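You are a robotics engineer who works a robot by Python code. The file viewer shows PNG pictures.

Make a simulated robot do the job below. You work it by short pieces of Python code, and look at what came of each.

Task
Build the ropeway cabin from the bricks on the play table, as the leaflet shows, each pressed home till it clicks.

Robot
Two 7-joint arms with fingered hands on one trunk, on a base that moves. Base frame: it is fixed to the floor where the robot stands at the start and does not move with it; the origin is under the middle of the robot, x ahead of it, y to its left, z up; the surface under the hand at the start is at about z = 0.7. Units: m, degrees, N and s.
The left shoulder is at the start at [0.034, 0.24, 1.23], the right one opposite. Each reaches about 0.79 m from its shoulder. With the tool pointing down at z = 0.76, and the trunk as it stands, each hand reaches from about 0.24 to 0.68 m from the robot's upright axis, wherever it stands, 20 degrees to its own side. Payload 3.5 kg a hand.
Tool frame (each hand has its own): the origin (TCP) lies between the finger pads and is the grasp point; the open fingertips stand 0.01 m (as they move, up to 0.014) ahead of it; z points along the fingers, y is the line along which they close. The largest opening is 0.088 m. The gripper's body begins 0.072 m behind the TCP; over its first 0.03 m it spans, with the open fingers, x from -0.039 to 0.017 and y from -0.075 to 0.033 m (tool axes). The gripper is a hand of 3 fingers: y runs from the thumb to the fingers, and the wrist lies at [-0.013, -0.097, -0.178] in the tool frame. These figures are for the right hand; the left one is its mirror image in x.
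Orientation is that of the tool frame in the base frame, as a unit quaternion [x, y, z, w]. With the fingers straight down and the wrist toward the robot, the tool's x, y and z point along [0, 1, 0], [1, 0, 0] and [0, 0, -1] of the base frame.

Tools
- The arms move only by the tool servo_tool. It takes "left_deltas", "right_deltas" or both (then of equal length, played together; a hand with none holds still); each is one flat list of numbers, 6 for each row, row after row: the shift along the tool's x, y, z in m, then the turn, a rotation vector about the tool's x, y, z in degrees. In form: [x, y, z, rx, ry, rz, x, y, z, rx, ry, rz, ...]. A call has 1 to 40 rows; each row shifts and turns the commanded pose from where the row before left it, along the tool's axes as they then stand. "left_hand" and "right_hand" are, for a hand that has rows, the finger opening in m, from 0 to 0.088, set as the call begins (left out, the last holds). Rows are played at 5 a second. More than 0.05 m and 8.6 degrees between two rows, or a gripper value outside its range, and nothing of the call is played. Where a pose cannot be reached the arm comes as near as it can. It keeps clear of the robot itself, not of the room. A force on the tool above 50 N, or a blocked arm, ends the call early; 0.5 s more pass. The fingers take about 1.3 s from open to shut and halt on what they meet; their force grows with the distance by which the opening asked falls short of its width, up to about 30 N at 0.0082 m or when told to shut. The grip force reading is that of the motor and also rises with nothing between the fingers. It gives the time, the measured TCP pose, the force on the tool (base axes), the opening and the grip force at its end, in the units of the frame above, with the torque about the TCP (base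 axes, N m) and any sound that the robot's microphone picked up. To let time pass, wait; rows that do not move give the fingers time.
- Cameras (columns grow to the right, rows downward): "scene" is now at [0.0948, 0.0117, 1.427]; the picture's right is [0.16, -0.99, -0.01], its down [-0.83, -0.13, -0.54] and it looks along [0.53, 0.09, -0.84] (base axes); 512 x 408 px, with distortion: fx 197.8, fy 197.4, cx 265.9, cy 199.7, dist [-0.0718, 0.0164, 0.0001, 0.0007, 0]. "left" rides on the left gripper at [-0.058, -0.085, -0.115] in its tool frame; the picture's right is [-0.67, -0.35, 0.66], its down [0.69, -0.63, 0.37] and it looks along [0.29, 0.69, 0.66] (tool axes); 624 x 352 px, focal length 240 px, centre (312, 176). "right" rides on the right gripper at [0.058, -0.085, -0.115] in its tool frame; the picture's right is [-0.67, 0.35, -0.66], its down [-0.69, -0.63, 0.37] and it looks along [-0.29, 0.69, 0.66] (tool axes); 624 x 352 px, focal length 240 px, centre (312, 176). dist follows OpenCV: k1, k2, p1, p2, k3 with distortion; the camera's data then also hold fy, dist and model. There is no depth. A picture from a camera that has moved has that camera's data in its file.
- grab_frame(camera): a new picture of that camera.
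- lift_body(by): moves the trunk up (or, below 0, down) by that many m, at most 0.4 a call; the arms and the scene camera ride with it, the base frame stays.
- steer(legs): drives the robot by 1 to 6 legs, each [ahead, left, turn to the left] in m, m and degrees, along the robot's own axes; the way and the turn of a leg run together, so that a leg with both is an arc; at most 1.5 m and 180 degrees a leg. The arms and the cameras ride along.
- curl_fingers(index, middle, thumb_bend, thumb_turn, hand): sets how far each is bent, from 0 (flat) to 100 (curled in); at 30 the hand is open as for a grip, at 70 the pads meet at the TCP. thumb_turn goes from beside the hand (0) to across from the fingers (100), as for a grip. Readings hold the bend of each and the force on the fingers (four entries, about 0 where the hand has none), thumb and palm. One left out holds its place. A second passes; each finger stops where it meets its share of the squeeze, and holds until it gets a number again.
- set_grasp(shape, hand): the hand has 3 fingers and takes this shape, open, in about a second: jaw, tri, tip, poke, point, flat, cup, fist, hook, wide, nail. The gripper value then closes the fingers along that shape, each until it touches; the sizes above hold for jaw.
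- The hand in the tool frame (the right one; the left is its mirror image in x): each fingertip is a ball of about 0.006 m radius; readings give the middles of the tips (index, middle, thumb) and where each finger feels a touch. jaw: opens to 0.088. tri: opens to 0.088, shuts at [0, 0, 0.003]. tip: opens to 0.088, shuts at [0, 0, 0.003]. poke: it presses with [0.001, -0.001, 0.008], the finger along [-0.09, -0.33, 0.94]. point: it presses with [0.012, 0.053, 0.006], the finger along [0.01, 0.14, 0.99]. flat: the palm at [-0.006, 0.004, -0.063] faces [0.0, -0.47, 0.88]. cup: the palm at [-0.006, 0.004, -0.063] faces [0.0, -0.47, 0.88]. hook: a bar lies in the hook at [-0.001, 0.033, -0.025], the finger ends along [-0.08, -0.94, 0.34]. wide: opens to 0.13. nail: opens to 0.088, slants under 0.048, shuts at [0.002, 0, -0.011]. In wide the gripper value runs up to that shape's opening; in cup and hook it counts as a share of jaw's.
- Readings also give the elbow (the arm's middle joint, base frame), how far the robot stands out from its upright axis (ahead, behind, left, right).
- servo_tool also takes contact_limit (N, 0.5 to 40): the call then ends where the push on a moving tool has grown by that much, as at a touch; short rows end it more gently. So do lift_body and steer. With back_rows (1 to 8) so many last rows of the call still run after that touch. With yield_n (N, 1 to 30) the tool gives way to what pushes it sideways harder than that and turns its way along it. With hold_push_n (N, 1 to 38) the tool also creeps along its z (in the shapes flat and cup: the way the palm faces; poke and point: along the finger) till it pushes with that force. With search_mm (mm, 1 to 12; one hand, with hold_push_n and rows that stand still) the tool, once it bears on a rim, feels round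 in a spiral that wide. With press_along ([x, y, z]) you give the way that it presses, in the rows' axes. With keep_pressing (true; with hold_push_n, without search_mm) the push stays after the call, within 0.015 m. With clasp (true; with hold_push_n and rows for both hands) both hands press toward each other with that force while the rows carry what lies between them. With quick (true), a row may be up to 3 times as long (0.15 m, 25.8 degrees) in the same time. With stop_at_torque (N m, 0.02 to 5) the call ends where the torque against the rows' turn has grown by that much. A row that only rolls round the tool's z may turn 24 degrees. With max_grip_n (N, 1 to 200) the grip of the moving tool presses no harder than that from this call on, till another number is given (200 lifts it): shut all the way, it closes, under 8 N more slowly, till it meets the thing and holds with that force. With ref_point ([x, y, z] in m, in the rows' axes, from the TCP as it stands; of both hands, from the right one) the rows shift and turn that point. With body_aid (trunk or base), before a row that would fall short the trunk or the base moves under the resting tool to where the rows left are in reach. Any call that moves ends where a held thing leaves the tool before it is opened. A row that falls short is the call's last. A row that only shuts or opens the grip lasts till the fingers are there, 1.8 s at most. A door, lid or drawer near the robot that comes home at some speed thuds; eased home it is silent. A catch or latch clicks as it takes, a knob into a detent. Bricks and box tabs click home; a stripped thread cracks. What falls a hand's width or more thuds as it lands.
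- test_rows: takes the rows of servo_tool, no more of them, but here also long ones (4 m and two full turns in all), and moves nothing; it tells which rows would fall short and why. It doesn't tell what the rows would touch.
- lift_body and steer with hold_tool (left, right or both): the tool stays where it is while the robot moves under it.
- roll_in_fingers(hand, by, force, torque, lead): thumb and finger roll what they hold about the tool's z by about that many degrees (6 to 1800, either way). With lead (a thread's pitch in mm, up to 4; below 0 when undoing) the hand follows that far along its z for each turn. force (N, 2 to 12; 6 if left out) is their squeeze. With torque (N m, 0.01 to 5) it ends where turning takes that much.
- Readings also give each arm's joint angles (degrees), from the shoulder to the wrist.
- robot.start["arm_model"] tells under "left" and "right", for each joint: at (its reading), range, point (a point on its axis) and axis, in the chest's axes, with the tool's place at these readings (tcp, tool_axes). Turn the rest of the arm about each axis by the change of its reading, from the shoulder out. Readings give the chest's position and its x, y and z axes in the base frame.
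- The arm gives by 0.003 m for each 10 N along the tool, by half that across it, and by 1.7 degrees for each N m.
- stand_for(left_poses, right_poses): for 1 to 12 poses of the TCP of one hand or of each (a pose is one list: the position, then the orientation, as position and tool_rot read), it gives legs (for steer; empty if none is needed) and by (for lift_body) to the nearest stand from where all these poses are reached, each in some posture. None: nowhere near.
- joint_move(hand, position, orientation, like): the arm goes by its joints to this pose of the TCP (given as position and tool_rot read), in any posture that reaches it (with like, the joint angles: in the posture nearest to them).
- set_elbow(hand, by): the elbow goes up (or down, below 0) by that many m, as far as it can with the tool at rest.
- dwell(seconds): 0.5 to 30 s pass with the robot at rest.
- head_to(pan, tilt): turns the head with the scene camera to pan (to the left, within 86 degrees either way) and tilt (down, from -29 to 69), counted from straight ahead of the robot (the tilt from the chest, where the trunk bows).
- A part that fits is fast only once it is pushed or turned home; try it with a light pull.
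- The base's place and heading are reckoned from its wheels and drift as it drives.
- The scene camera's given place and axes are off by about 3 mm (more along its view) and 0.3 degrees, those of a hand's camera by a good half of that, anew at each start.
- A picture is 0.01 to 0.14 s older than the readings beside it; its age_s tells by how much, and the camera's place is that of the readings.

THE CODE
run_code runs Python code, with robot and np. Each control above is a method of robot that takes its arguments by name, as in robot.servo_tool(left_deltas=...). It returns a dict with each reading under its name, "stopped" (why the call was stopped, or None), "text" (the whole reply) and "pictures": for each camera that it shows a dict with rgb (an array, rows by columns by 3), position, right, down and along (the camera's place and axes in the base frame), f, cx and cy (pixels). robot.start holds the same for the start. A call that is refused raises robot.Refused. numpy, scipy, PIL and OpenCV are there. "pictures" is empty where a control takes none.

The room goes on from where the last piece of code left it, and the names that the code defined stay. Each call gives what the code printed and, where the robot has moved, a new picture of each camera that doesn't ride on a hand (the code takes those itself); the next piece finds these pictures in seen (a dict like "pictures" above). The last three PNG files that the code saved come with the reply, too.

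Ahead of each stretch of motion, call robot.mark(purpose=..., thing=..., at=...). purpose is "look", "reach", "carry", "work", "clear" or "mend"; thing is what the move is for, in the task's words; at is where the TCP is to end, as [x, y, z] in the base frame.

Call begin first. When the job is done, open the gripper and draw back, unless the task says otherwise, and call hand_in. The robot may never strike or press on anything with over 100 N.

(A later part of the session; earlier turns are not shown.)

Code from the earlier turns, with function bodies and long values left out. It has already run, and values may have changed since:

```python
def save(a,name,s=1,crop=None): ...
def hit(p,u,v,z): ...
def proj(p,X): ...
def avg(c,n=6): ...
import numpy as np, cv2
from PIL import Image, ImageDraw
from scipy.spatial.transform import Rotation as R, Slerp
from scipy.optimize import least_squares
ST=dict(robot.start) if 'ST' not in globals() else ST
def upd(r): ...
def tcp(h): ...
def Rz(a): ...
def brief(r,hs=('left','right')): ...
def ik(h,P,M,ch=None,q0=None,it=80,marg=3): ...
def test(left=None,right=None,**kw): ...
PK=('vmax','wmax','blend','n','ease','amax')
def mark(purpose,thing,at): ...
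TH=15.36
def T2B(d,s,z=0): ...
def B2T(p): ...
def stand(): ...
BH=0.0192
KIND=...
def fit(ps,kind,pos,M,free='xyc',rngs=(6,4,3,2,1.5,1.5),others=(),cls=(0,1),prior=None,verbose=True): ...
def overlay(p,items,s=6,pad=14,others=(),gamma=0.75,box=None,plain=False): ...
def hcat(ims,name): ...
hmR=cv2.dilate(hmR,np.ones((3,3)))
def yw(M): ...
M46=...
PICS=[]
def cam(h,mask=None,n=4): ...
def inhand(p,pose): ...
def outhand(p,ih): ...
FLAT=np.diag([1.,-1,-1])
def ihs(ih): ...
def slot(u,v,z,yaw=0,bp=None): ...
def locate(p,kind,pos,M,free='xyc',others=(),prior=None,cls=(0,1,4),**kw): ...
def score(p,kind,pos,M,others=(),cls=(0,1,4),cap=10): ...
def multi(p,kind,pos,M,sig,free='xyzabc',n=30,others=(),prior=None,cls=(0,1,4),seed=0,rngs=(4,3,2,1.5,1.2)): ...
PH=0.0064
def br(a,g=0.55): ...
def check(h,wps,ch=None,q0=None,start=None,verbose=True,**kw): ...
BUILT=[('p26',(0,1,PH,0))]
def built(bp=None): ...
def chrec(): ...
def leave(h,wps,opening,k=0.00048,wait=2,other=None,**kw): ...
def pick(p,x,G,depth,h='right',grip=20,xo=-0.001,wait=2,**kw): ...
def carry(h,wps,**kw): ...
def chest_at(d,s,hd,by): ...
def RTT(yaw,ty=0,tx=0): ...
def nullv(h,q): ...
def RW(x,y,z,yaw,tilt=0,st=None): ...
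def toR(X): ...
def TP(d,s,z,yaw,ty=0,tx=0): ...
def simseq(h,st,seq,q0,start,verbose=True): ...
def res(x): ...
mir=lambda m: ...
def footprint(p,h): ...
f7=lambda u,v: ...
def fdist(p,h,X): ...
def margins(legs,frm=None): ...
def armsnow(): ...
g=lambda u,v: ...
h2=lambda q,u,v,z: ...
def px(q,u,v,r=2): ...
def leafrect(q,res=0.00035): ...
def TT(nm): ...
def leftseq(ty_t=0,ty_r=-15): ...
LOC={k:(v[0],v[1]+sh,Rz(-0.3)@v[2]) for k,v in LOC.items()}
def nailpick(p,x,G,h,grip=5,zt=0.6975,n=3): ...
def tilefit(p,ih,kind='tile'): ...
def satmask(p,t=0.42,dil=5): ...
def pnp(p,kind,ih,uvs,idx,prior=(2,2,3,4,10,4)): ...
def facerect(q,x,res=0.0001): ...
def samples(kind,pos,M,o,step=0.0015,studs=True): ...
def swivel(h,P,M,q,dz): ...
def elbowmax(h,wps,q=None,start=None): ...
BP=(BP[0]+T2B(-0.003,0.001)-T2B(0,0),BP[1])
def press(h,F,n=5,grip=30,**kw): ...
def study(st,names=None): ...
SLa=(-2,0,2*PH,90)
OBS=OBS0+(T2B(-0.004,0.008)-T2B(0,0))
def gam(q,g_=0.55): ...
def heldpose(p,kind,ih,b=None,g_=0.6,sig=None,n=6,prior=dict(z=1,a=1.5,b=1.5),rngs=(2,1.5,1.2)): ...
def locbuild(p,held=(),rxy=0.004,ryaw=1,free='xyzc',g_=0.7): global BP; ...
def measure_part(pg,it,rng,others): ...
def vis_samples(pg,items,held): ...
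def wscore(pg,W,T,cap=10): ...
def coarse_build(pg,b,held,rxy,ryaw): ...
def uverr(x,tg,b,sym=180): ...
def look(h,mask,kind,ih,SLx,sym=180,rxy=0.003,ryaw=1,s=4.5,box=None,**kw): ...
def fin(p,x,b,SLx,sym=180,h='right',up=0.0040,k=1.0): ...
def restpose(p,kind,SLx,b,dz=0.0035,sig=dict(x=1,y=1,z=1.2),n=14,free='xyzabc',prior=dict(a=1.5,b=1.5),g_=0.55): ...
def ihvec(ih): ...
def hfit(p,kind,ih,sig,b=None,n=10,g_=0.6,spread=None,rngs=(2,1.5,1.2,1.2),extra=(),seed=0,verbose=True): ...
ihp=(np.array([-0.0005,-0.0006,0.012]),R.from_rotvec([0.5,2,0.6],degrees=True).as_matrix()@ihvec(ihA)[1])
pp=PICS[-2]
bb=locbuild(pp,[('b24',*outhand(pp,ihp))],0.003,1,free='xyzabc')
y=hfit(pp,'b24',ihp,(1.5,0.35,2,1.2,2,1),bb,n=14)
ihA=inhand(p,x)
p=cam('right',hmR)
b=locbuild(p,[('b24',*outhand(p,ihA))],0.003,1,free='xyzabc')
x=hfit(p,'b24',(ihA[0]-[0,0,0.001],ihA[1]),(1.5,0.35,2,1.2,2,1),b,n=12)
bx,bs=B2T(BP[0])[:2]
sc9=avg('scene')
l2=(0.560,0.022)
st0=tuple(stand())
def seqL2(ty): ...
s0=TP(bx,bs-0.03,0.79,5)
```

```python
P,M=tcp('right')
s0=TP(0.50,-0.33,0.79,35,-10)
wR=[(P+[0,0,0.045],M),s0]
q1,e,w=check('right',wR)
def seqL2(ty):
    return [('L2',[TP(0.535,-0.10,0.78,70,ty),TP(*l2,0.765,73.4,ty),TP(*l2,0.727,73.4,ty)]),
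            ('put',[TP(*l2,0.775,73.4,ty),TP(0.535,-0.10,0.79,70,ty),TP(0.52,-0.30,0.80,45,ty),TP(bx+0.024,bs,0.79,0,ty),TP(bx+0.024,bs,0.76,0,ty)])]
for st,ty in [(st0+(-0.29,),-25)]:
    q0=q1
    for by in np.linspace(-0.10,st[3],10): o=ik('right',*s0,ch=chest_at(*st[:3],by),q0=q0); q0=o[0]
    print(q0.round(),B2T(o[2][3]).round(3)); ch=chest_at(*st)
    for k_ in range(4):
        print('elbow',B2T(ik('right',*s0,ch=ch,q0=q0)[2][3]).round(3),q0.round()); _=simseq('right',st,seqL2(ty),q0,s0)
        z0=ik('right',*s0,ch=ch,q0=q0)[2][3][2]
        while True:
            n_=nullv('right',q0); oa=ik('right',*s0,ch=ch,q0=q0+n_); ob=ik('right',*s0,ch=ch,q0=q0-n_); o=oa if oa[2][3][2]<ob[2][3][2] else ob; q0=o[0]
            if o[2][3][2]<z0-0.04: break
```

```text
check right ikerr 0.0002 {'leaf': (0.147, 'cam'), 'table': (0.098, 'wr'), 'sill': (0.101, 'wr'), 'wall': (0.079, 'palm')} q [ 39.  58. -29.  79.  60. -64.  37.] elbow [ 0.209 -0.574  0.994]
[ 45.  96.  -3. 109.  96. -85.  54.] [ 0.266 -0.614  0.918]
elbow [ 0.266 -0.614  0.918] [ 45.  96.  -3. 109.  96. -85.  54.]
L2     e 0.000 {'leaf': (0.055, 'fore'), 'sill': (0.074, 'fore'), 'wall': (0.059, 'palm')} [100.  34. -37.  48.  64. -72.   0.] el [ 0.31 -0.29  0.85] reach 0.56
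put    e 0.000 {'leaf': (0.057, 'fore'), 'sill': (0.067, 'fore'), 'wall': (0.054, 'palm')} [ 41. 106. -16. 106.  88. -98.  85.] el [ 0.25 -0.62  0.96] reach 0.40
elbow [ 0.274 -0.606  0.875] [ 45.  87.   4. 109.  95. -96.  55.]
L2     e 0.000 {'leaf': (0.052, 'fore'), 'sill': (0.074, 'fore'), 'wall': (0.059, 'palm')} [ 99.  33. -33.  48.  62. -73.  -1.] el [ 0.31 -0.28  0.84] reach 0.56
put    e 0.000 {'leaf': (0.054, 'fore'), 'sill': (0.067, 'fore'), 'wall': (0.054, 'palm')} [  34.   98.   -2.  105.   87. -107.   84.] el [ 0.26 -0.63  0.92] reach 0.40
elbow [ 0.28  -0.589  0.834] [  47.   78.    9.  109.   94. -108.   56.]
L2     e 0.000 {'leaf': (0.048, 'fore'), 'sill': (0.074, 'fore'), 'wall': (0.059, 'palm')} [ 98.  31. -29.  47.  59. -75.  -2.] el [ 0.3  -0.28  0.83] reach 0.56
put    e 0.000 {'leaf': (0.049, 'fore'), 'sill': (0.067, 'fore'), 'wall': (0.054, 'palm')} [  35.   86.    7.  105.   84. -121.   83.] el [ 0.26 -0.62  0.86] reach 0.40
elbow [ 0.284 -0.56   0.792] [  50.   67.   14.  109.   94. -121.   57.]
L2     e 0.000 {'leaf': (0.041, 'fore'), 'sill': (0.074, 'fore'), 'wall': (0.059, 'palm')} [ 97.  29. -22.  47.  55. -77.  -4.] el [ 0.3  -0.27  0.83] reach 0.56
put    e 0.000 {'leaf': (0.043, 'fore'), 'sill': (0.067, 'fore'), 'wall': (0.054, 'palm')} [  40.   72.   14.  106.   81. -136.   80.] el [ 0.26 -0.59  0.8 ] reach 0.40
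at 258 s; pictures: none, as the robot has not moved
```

```python
PKL=RW(0.31,0.56,0.80,35,0)
check('left',[PKL])
mark('clear','red 2x4 brick',s0[0])
r=leave('right',wR,0.076,other=[PKL],vmax=0.04,amax=0.011); brief(r,['left']); print(toR(ST['left_elbow']).round(2),ST['left_joint angles'])
mark('reach','white window',T2B(*l2,0.727))
r=upd(robot.lift_body(by=-0.19,hold_tool='both')); brief(r); print(chrec(),ST['right_joint angles'],B2T(ST['right_elbow']).round(3),ST['left_joint angles'],ST['stands out'])
p=cam('right',hmR); save(br(p['rgb'],0.8),'r.png',2)
```

```text
check left ikerr 0.0005 {'leaf': (0.233, 'palm'), 'table': (0.223, 'wr'), 'sill': (0.537, 'palm'), 'wall': (0.596, 'palm')} q [-14.  34.  36. 117.  59. -90.  46.] elbow [-0.497  0.021  0.898]
t 261.1 stopped None {"left joints allow a turn about the tool's z of": [280.0, -170.0], "right joints allow a turn about the tool's z of": [120.0, -70.0], 'stops so far': 2}
  right [ 0.8548 -0.1082  0.7899] yaw 50.5 z [ 0.12  -0.113 -0.986] F [-0.9, 0.0, -0.1] M [0.01, -0.02, -0.01] op 0.0776 g 0.0 ff [0.0, 0.0, 0.0, 0.0, 0.0, 0.0]
   err mm [ 0.8 -0.6 -0.1] n 11 [37.7, 58.6, -28.1, 81.1, 60.9, -65.0, 37.1]
t 261.1 stopped None {"left joints allow a turn about the tool's z of": [280.0, -170.0], "right joints allow a turn about the tool's z of": [120.0, -70.0], 'stops so far': 2}
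  left [-0.0718  0.3163  0.7991] yaw 84.3 z [-0.006 -0.004 -1.   ] F [0.0, -0.4, 0.4] M [-0.01, 0.01, 0.0] op 0.0764 g 0.1 ff [0.0, 0.0, 0.0, 0.1, 0.1, 0.0]
[-0.04  0.42  0.9 ] [-14.8, 33.6, 36.7, 118.3, 59.0, -90.5, 46.1]
t 264.7 stopped None {'stops so far': 2}
  left [-0.0724  0.3163  0.8016] yaw 84.3 z [-0.006 -0.002 -1.   ] F [0.1, -0.4, 0.5] M [0.01, 0.01, 0.01] op 0.0764 g 0.0 ff [0.0, 0.0, 0.0, 0.0, 0.0, 0.0]
  right [ 0.8537 -0.1072  0.7904] yaw 50.5 z [ 0.123 -0.112 -0.986] F [0.3, 0.1, 0.5] M [-0.01, 0.01, 0.0] op 0.0776 g 0.1 ff [0.1, 0.0, 0.0, 0.0, 0.0, 0.0]
(-0.289, np.float64(0.1165), np.float64(0.9064), np.float64(28.71)) [34.4, 100.5, 5.2, 109.9, 98.5, -80.9, 52.4] [ 0.261 -0.616  0.936] [-30.0, 52.3, 87.4, 131.5, 111.3, -108.3, 65.3] [0.657, 0.25, 0.604, 0.596]
at 265 s; pictures: scene, r.png
```

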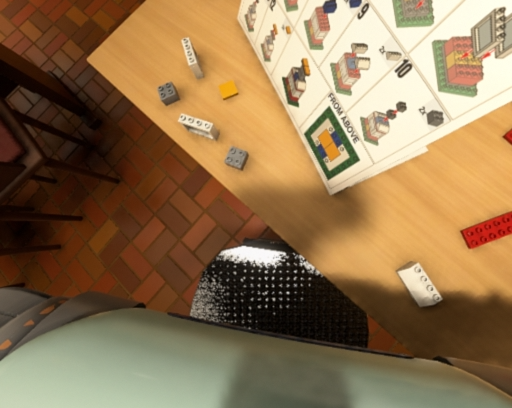

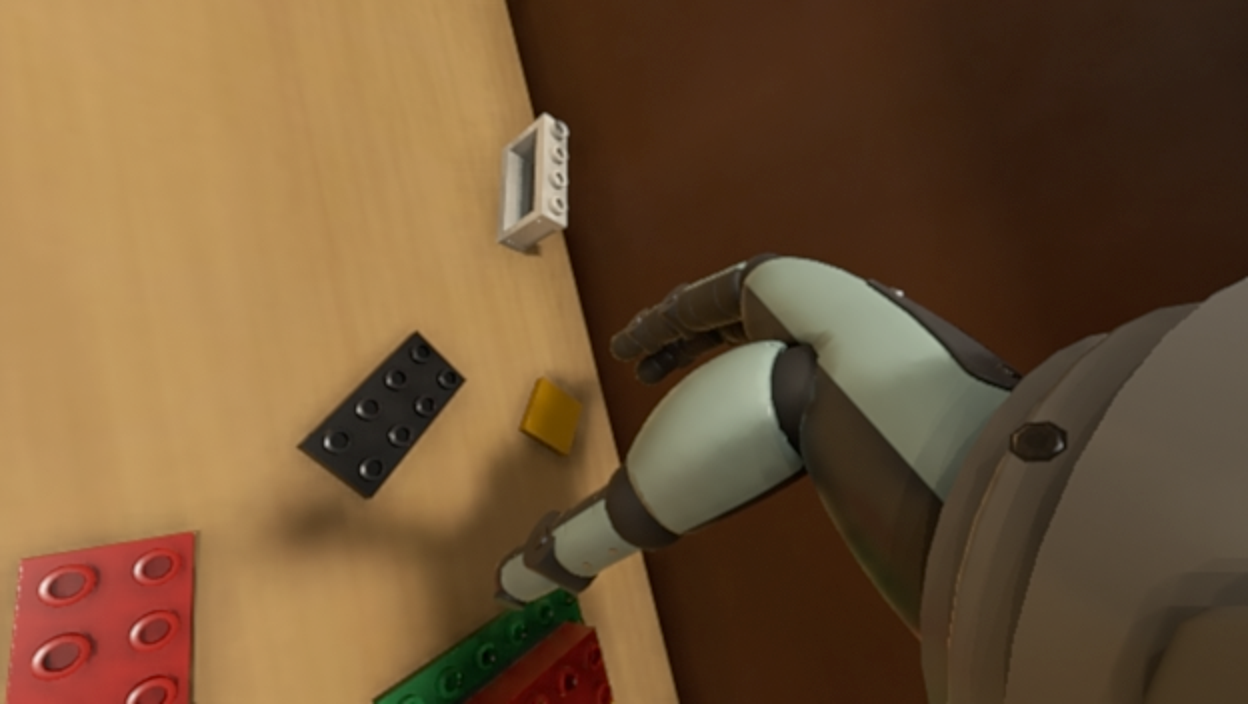

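```python
pF=p
for nm,k,dsy in(('W3','win',(0.583,-0.186,71)),('K','p24',(0.485,-0.30,37)),('tR','tile',(0.562,-0.32,40))):
    y=locate(gam(p,0.7),k,T2B(dsy[0],dsy[1],0.7),Rz(dsy[2]+TH),rxy=0.012,ryaw=12,syaw=3); LOC[nm]=(k,*y); print(nm,B2T(y[0]).round(4),round(yw(y[1])-TH,1))
print('rear edge',[h2(p,*uv,0.7) for uv in [(505,2),(600,383),(678,700)]])
sc10=avg('scene')
for nm in('L1','gL','tL','WF','gF'): print(nm,B2T(LOC[nm][1]).round(3),proj(sc10,(LOC[nm][1]+[0,0,KIND[LOC[nm][0]]['h']])[None])[0].round(1))
im=Image.fromarray(sc10['rgb']).crop((130,0,512,230)).resize((382*4,230*4),Image.BICUBIC); d=ImageDraw.Draw(im)
for u,v in (proj(sc10,OBS)-[130,0]+0.5)*4: d.rectangle([u-1,v-1,u+1,v+1],fill=(0,255,255))
im.save('s.png')
ty=-25; q0=np.array(ST['right_joint angles'],float)
for dz in(0,-0.05,-0.09):
    q2=swivel('right',*tcp('right'),q0,dz) if dz else q0; print(dz,q2.round()); cur=tcp('right')
    for nm,w_ in seqL2(ty): q2,e,w=check('right',w_,q0=q2,start=cur); cur=w_[-1]
test(right=seqL2(ty)[0][1])
```

```text
coarse win score 0.68 shift [-6. -8.] yaw 0.0
win pos [0.8902 0.045  0.7   ] yaw 87.02 up [0. 0.] moved [ 0.3 -0.2  0. ] n 343 med 0.16 in 0.97
W3 [ 0.5753 -0.1924  0.7   ] 71.7
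coarse p24 score 0.73 shift [-3. -1.] yaw 0.0
p24 pos [ 0.8284 -0.0834  0.7   ] yaw 52.63 up [0. 0.] moved [-0.2  0.2  0. ] n 279 med 0.12 in 1.00
K [ 0.4817 -0.2999  0.7   ] 37.3
coarse tile score 0.71 shift [2. 1.] yaw 12.0
tile pos [ 0.9145 -0.0807  0.7   ] yaw 65.09 up [0. 0.] moved [ 1.3 -0.2  0. ] n 120 med 0.08 in 0.97
tR [ 0.5654 -0.3201  0.7   ] 49.7
rear edge [array([ 0.612 , -0.0455,  0.7   ]), array([ 0.6129, -0.3071,  0.7   ]), array([ 0.6127, -0.5004,  0.7   ])]
0.7902752246732027
L1 [0.146 0.214 0.7  ] [189.3  45.1]
gL [0.061 0.207 0.7  ] [166.   85.4]
tL [0.143 0.119 0.7  ] [227.8  84.4]
WF [0.047 0.097 0.7  ] [194.3 117.3]
gF [0.049 0.007 0.7  ] [234.3 152.6]
0 [ 34. 100.   5. 110.  98. -81.  52.]
check right ikerr 0.0002 {'leaf': (0.064, 'fore'), 'table': (0.074, 'up'), 'sill': (0.074, 'fore'), 'wall': (0.059, 'palm')} q [ 98.  37. -37.  54.  65. -75.   4.] elbow [ 0.323 -0.292  0.836]
check right ikerr 0.0002 {'leaf': (0.065, 'fore'), 'table': (0.077, 'up'), 'sill': (0.067, 'fore'), 'wall': (0.054, 'palm')} q [ 38. 114. -19. 108.  89. -89.  85.] elbow [ 0.248 -0.609  0.993]
-0.05 [ 40.  89.   8. 110.  97. -95.  54.]
check right ikerr 0.0002 {'leaf': (0.06, 'fore'), 'table': (0.063, 'up'), 'sill': (0.074, 'fore'), 'wall': (0.059, 'palm')} q [ 97.  35. -34.  54.  63. -76.   3.] elbow [ 0.321 -0.289  0.831]
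check right ikerr 0.0003 {'leaf': (0.062, 'fore'), 'table': (0.066, 'up'), 'sill': (0.067, 'fore'), 'wall': (0.054, 'palm')} q [  22.  100.    9.  106.   88. -105.   84.] elbow [ 0.255 -0.625  0.929]
-0.09 [  43.   81.   11.  110.   97. -106.   56.]
check right ikerr 0.0002 {'leaf': (0.055, 'fore'), 'table': (0.048, 'up'), 'sill': (0.074, 'fore'), 'wall': (0.059, 'palm')} q [ 96.  34. -29.  54.  61. -78.   2.] elbow [ 0.317 -0.285  0.824]
check right ikerr 0.0002 {'leaf': (0.057, 'fore'), 'table': (0.05, 'up'), 'sill': (0.067, 'fore'), 'wall': (0.054, 'palm')} q [  28.   89.   11.  107.   86. -119.   84.] elbow [ 0.26  -0.623  0.875]
13 rows: every row is in reach
right fingertips at the last pose, as now bent (base frame): [[0.816, 0.29, 0.72], [0.828, 0.289, 0.726], [0.819, 0.201, 0.723]]
at 265 s; pictures: scene, s.png
```

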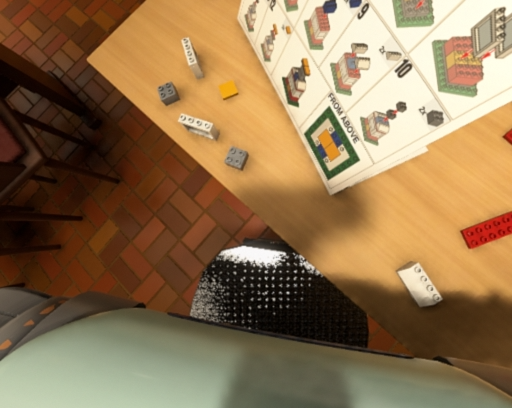

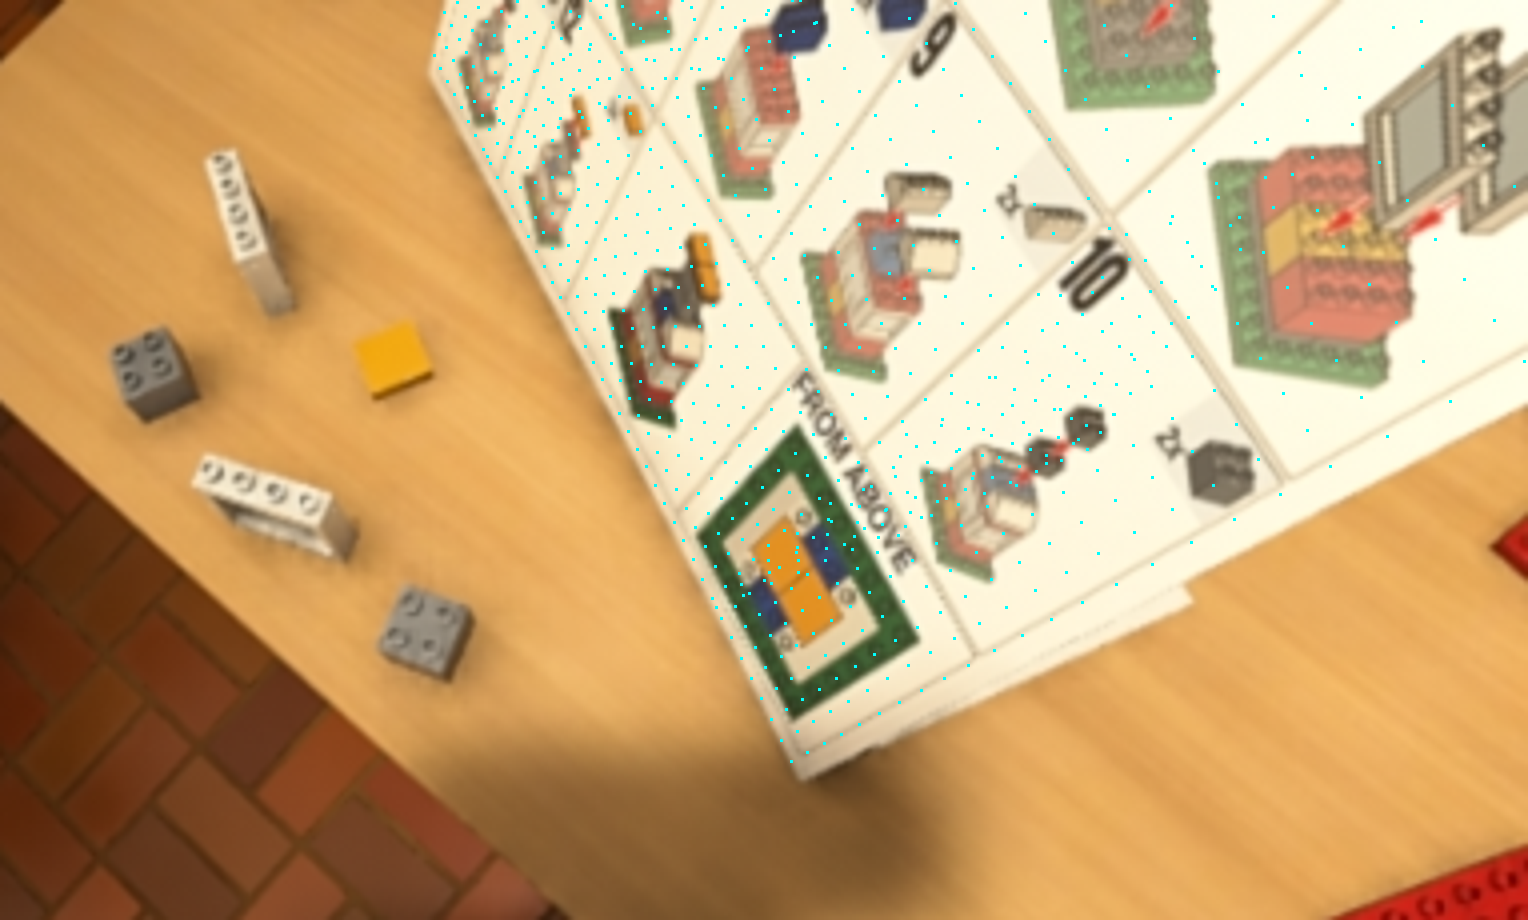

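```python
l2=(0.553,0.020)
wps=[TP(0.525,-0.12,0.785,68,-24),TP(l2[0]-0.006,l2[1]-0.02,0.768,73.4,-25)]
r=carry('right',wps,vmax=0.035,amax=0.01,right_hand=0.036); print(B2T(ST['right_elbow']).round(3),ST['right_fingertips'])
p=cam('right',M46); save(br(p['rgb'],0.8),'r.png',2)
x=locate(p,'win',T2B(*l2,0.7),Rz(-16.5+TH),rxy=0.012,ryaw=4); print(B2T(x[0]),yw(x[1])-TH)
save(overlay(p,[('win',*x)],7,pad=25),'a.png')
```

```text
check right ikerr 0.0002 {'leaf': (0.083, 'fore'), 'table': (0.075, 'up'), 'sill': (0.078, 'fore'), 'wall': (0.072, 'palm')} q [ 97.  42. -35.  65.  70. -84.  10.] elbow [ 0.334 -0.318  0.845]
t 267.7 stopped None {"right joints allow a turn about the tool's z of": [110.0, -40.0], 'stops so far': 2}
  right [0.8117 0.2231 0.7646] yaw 88.7 z [ 0.424 -0.016 -0.906] F [-0.6, 0.1, -0.1] M [0.03, -0.01, -0.04] op 0.0373 g 0.0 ff [0.0, 0.1, 0.0, 0.1, 0.0, 0.1]
   err mm [-0.2  0.1 -3.4] deg [-0.42 -0.07 -0.03] q [97.0, 42.4, -35.6, 66.1, 70.6, -84.7, 11.1] n 13
[ 0.333 -0.321  0.848] [[0.0049, 0.0234, 0.0027], [-0.0088, 0.0239, 0.0034], [0.0002, -0.0244, 0.0015]]
coarse win score 0.57 shift [0. 0.] yaw 0.0
win pos [0.813  0.2442 0.7   ] yaw -0.86 up [0. 0.] moved [0.6 0.3 0. ] n 339 med 0.17 in 0.96
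[0.55366491 0.02015708 0.7       ] -16.223037243342716
at 268 s; pictures: scene, r.png, a.png
```

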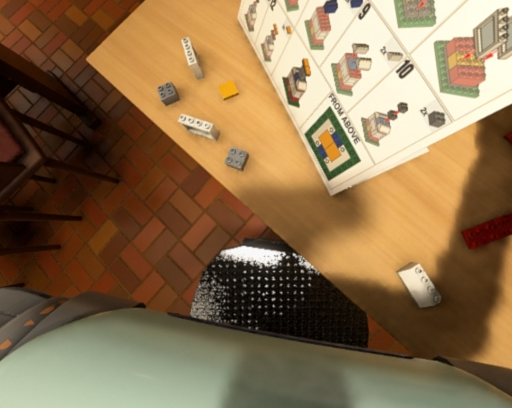

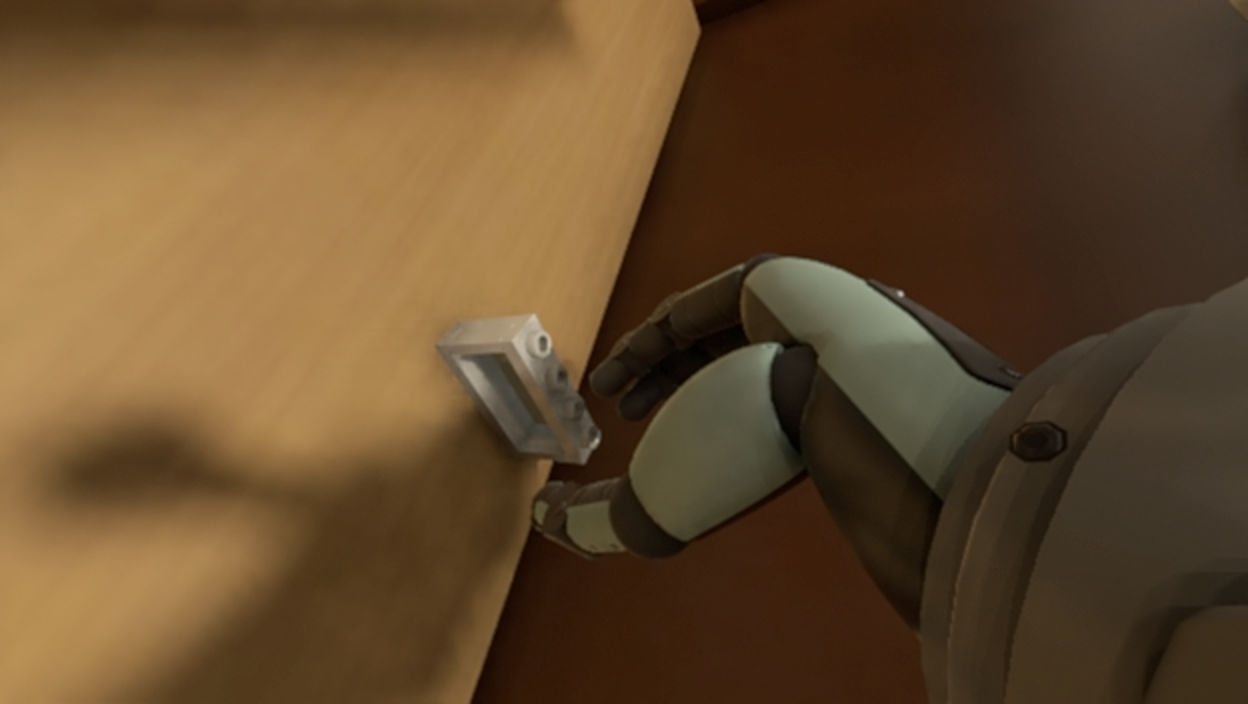

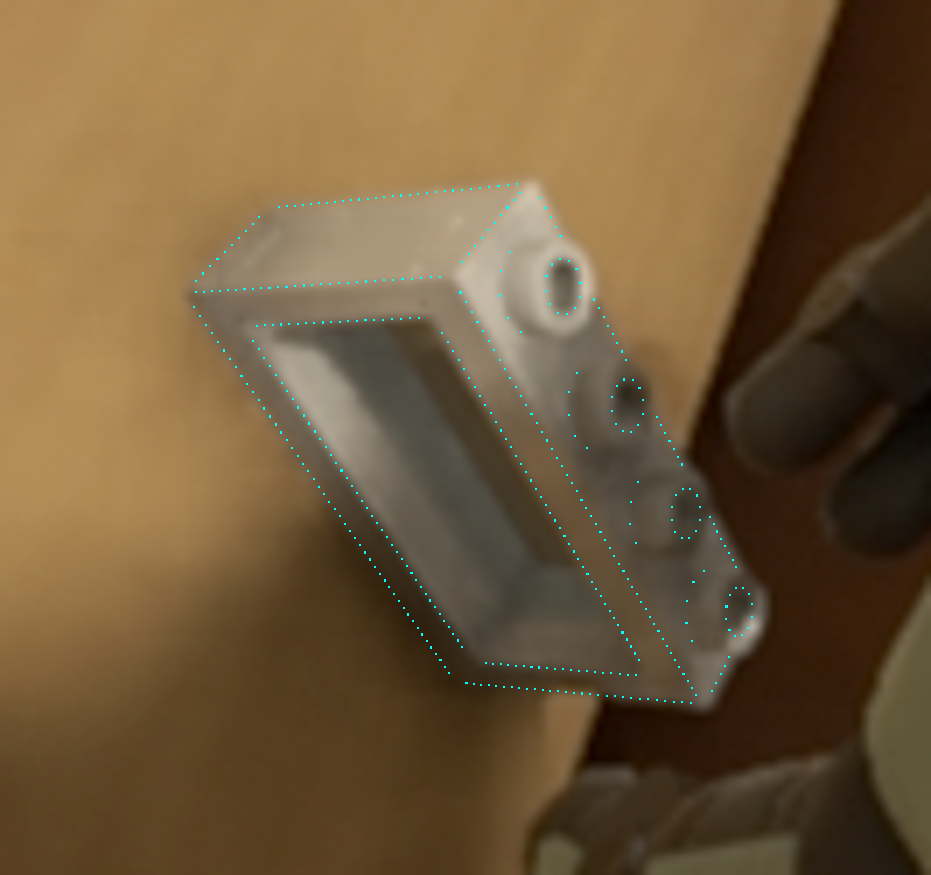

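```python
import inspect
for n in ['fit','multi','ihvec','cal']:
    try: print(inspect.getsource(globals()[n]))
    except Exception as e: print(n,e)
print(PK)
print(ST['text'])
print(p['tcp'],x)
save(overlay(p,[('win',*x)],5,pad=30),'a.png')
save(p,'b.png',2)
sc=avg('scene'); save(sc,'c.png',2.5)
```

```text
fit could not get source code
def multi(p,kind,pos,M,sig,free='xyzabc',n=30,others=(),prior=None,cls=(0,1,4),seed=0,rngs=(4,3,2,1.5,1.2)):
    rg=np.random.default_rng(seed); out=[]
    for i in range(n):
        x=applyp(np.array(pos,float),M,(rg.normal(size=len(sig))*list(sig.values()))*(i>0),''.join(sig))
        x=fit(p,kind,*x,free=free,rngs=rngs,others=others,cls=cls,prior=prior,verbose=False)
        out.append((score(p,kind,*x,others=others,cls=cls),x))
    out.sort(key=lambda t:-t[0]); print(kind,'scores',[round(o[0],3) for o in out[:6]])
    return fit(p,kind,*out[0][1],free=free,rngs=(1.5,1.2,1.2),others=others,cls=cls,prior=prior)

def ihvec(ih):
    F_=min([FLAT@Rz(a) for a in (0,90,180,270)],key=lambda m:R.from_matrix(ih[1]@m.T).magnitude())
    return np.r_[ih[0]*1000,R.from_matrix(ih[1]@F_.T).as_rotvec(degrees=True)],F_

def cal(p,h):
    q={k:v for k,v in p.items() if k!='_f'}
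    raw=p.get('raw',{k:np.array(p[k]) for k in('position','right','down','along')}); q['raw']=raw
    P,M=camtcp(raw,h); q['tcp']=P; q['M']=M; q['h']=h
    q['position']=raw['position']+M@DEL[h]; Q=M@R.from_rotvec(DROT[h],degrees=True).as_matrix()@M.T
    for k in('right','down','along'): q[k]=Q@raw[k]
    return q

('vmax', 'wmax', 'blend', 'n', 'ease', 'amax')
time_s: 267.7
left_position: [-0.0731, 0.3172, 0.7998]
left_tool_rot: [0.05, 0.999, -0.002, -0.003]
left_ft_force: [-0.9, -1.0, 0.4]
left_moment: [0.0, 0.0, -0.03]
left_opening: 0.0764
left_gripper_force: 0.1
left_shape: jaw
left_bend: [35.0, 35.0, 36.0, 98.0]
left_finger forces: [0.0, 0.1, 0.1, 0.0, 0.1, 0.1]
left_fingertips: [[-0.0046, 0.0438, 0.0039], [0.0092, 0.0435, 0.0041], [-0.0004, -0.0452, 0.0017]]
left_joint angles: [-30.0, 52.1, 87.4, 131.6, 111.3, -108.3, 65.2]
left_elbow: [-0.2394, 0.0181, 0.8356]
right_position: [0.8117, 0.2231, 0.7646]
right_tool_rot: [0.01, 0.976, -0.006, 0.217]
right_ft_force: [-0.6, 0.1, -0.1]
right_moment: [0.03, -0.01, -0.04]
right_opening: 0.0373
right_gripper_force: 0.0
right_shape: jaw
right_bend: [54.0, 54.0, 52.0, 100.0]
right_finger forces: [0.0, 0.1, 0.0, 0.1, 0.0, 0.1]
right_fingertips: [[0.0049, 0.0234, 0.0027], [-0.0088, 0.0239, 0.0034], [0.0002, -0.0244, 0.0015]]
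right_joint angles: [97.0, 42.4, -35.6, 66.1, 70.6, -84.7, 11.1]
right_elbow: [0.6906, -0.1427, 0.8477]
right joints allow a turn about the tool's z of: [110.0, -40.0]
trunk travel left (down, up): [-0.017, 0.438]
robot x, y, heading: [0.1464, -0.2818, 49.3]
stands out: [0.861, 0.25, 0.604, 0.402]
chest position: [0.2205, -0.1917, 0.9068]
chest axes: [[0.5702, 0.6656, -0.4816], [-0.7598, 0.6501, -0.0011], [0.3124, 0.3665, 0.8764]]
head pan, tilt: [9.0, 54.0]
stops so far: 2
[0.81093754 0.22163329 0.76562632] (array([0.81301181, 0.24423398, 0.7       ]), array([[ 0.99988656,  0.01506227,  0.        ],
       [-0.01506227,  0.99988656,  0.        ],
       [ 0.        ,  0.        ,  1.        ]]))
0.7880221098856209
at 268 s; pictures: a.png, b.png, c.png
```

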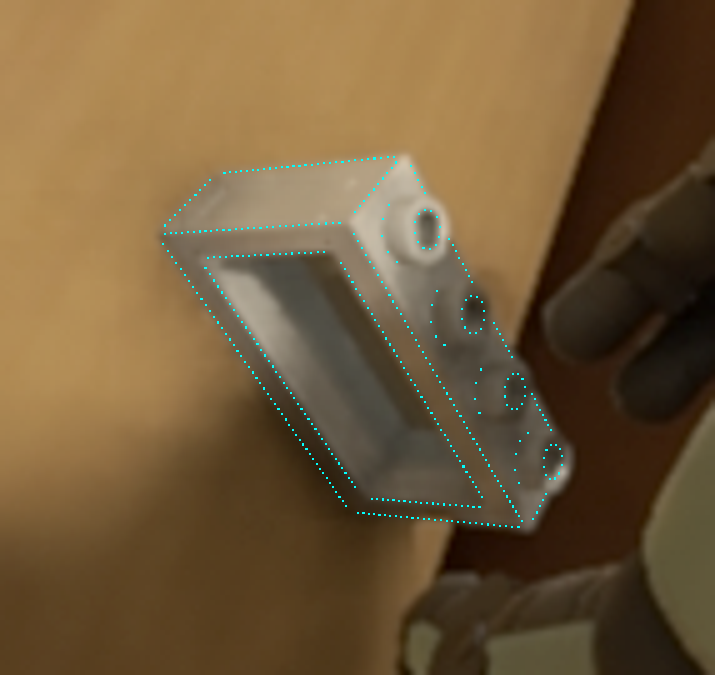

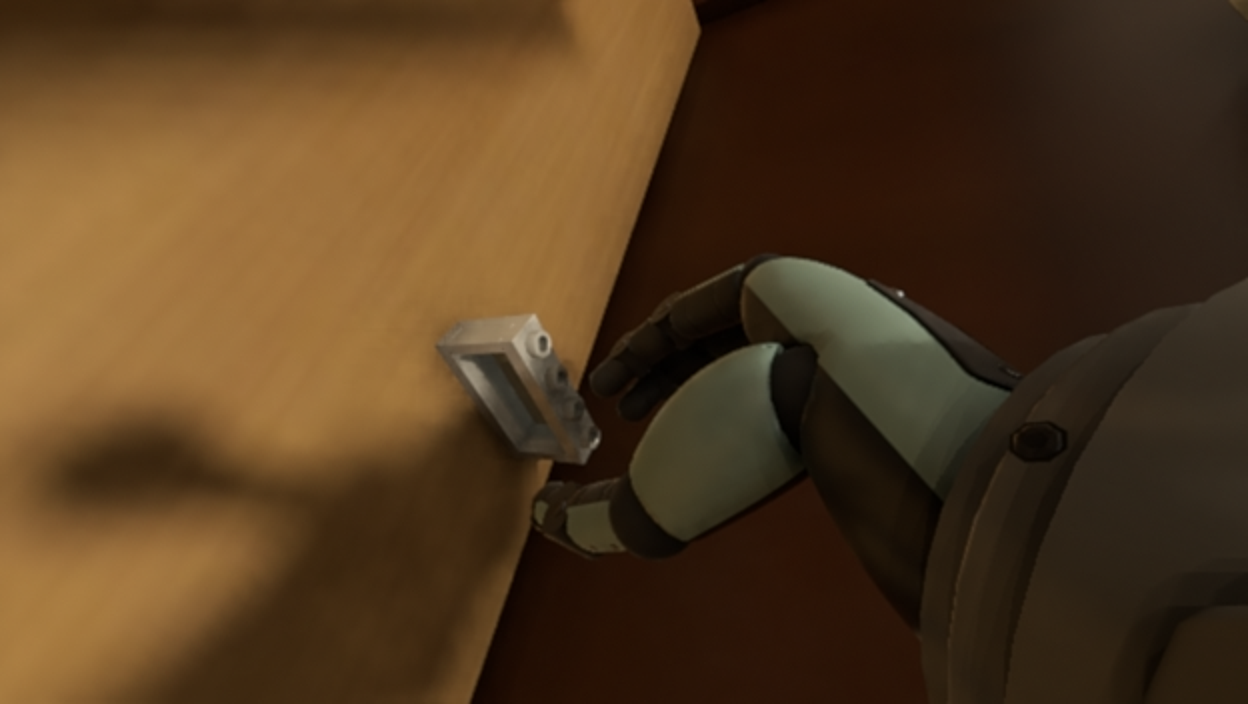

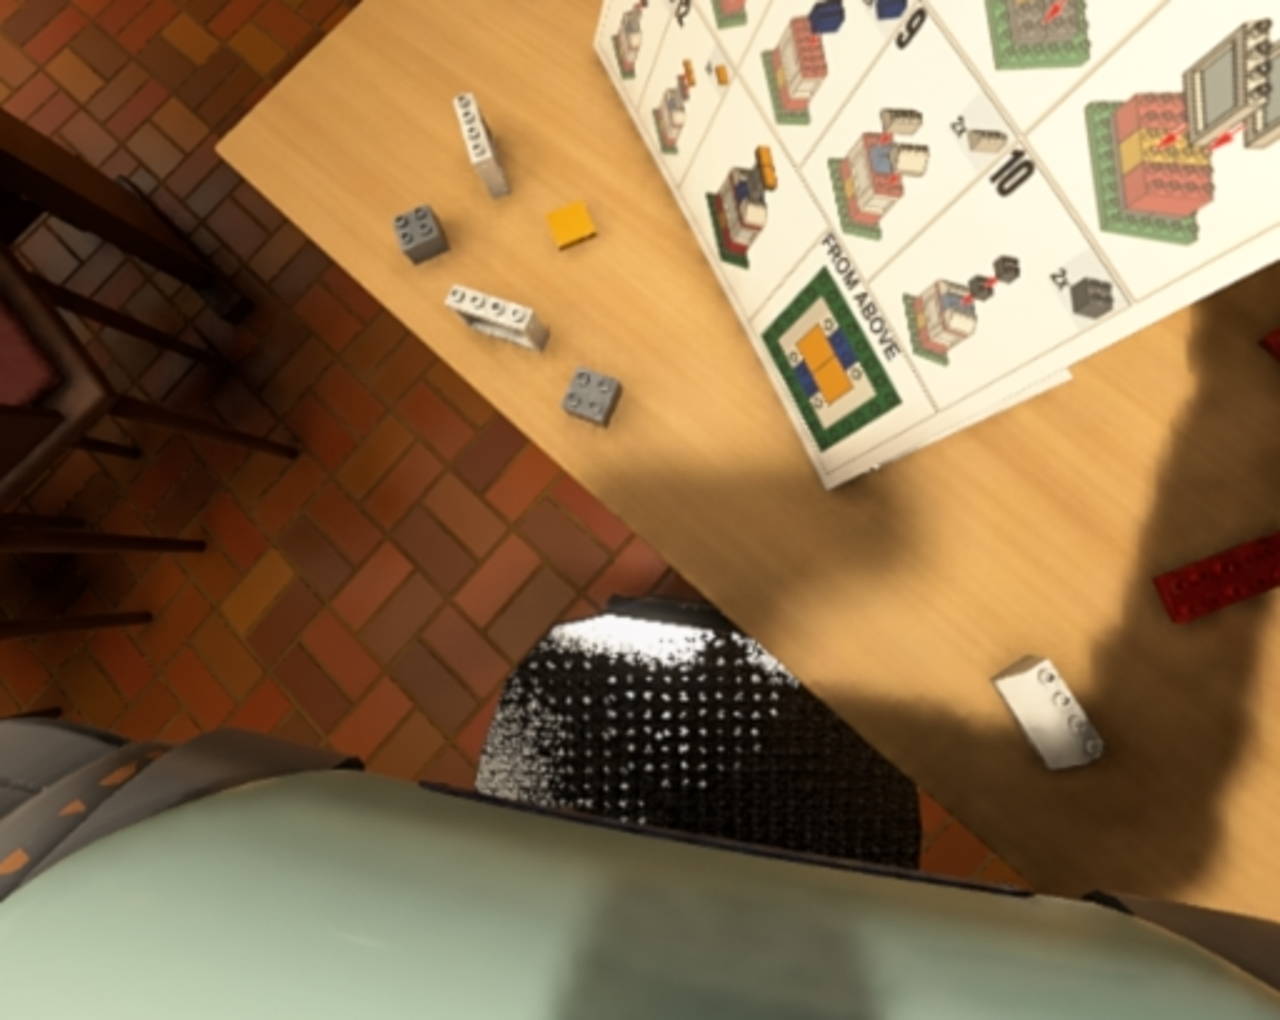

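```python
p=cam('right',None,6)
x2=fit(p,'win',*x,free='xyzc',rngs=(2,1.5,1.2),cls=(0,1,4))
print(x2[0], yw(x2[1])-TH, score(p,'win',*x2))
x3=fit(p,'win',*x,free='xyc',rngs=(2,1.5,1.2),cls=(0,1,4)); print(x3[0], yw(x3[1])-TH, score(p,'win',*x3))
G=RTT(yw(x3[1])-TH+90,-25)
print(G.round(3))
for nm,t in dict(index=[0.005,0.014,0.003],middle=[-0.009,0.014,0.003],thumb=[0,-0.015,0.003]).items(): print(nm,(G@t*1000).round(1))
tg=slot(0,1.5,2*PH+BH,0); print(B2T(tg[0]))
for v in (1.5,-1.5):
  tg=slot(0,v,2*PH+BH,0); d_,s_,_=B2T(tg[0])
  c=x3[0]+[0,0,0.0355]
  wps=[(c,G),(c+[0,0,0.035],G),TP(0.535,-0.10,0.80,70,-25),TP(0.52,-0.30,0.81,45,-25),TP(d_,s_,0.7+0.032+0.0355+0.02,1,-25),TP(d_,s_,0.7+0.032+0.0355,1,-25)]
  q,e,w=check('right',wps); print(v,q.round(),e,w)
```

```text
win pos [0.8119 0.243  0.7019] yaw -0.30 up [0. 0.] moved [-1.1 -1.3  1.9] n 339 med 0.13 in 0.99
[0.81189318 0.24296912 0.70190388] -15.661513581424233 0.5877844651707692
win pos [0.813  0.2442 0.7   ] yaw -0.84 up [0. 0.] moved [-0.  0.  0.] n 339 med 0.16 in 0.96
[0.81300896 0.24424123 0.7       ] -16.20333250357852 0.5899854542808549
[[-0.906  0.015  0.423]
 [ 0.013  1.    -0.006]
 [-0.423  0.    -0.906]]
index [-3.1 14.  -4.8]
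middle [ 9.6 13.9  1.1]
thumb [  1.  -15.   -2.7]
[ 0.52773735 -0.46076551  0.732     ]
check right ikerr 0.0002 {'leaf': (0.071, 'fore'), 'table': (0.08, 'up'), 'sill': (0.071, 'fore'), 'wall': (0.055, 'palm')} q [ 40. 116. -20. 108.  90. -87.  83.] elbow [ 0.244 -0.607  1.003]
1.5 [ 40. 116. -20. 108.  90. -87.  83.] 0.00020467801224978161 {'leaf': (0.071, 'fore'), 'table': (0.08, 'up'), 'sill': (0.071, 'fore'), 'wall': (0.055, 'palm')}
check right ikerr 0.0003 {'leaf': (0.071, 'fore'), 'table': (0.08, 'up'), 'sill': (0.071, 'fore'), 'wall': (0.066, 'palm')} q [ 42. 129. -29. 120.  90. -77.  90.] elbow [ 0.212 -0.595  1.059]
-1.5 [ 42. 129. -29. 120.  90. -77.  90.] 0.00026975470840120383 {'leaf': (0.071, 'fore'), 'table': (0.08, 'up'), 'sill': (0.071, 'fore'), 'wall': (0.066, 'palm')}
at 268 s; pictures: none, as the robot has not moved
```

```python
xw=((x2[0]+x3[0])/2,Rz((yw(x2[1])+yw(x3[1]))/2))
G=RTT(yw(xw[1])-TH+90,-25)
mark('reach','window',xw[0]+[0,0,0.0355])
r=pick(p,xw,G,0.0355,grip=16,wait=3)
print(ST['right_fingertips'],ST['right_finger forces'],ST['right_opening'])
print([l for l in r['text'].split('\n') if 'touch' in l])
p=cam('right',None); 
save(overlay(p,[('win',*xw)],5,pad=30),'a.png')
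```

```text
t 269.0 stopped None {"right joints allow a turn about the tool's z of": [100.0, -30.0], 'stops so far': 2}
  right [0.8118 0.2421 0.7356] yaw 89.3 z [ 0.42  -0.003 -0.908] F [-1.0, 0.4, 0.1] M [0.01, -0.02, -0.01] op 0.0373 g 0.0 ff [0.1, 0.1, 0.0, 0.0, 0.0, 0.1]
   err mm [-0.5 -2.9  0.6] deg [0.22 0.13 0.01] q [97.2, 38.3, -36.8, 58.9, 66.8, -77.7, 6.6] n 5
t 271.1 stopped None {'left_mean force': [-0.09, -0.05, 0.09], 'right_mean force': [0.1, 0.05, 0.38], 'right_touch': [[0.005, 0.0074, -0.0031], [-0.0082, 0.0062, 0.0033], [0.001, -0.0076, 0.0017]], "right joints allow a turn about the tool's z of": [100.0, -30.0], 'stops so far': 2}
  right [0.8118 0.242  0.7358] yaw 89.3 z [ 0.42  -0.003 -0.908] F [0.5, 0.3, -0.1] M [-0.01, -0.02, -0.02] op 0.0123 g 11.3 ff [6.9, 6.7, 0.1, 0.1, 14.1, 0.0]
[[0.0055, 0.0072, 0.0019], [-0.0092, 0.0102, 0.0022], [0.0009, -0.0119, 0.0018]] [6.9, 6.7, 0.1, 0.1, 14.1, 0.0] 0.0123
['right_touch: [[0.005, 0.0074, -0.0031], [-0.0082, 0.0062, 0.0033], [0.001, -0.0076, 0.0017]]']
at 271 s; pictures: scene, a.png
```

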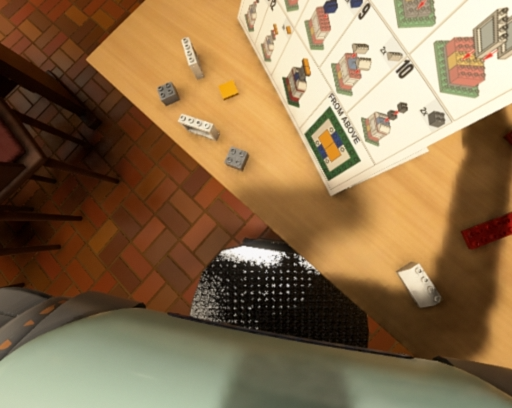

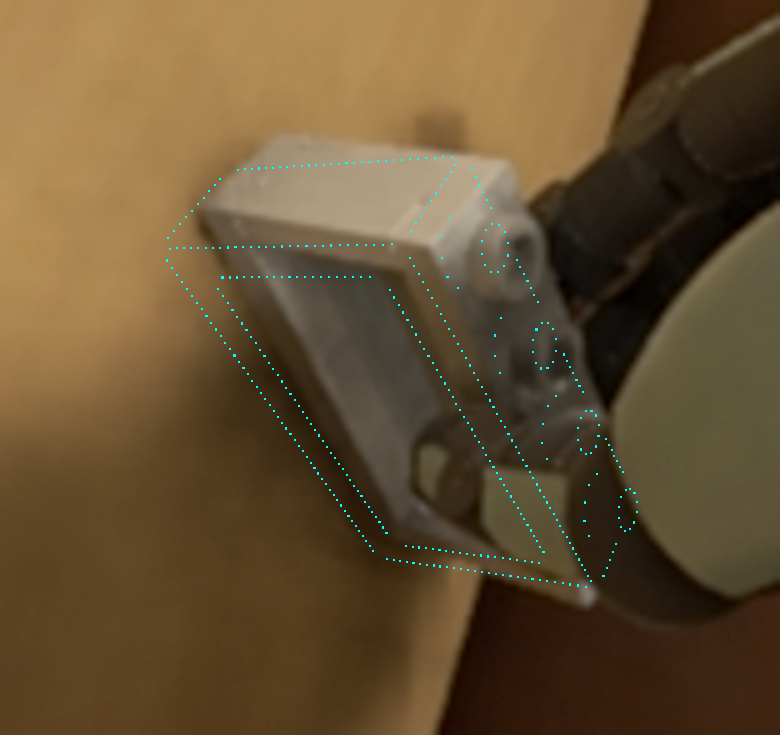

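```python
p=cam('right',None,6)
ih0=inhand(p,xw); print(ihs(ih0))
xh=multi(p,'win',xw[0]+[0,0,0.003],xw[1],dict(x=2,y=3,z=2,a=7,b=4,c=4),n=30)
print(xh[0]-xw[0], R.from_matrix(xh[1]@xw[1].T).as_rotvec(degrees=True)); ih=inhand(p,xh); print(ihs(ih))
save(overlay(p,[('win',*xh)],5,pad=30),'a.png'); save(p,'b.png',2)
```

```text
inhand [15.1 -0.2 32.3] rot [ 0.1 25.  -0.1]
win scores [0.535, 0.406, 0.396, 0.348, 0.321, 0.321]
win pos [0.81   0.2473 0.7051] yaw -3.00 up [ 0.047 -0.163] moved [ 0.   0.1 -0.1] n 342 med 0.13 in 0.99
[-0.00241237  0.0036539   0.00415286] [ 9.30518297  2.95326608 -2.68351071]
inhand [15.6  3.4 27.5] rot [-8.5 28.   4.6]
at 271 s; pictures: a.png, b.png
```

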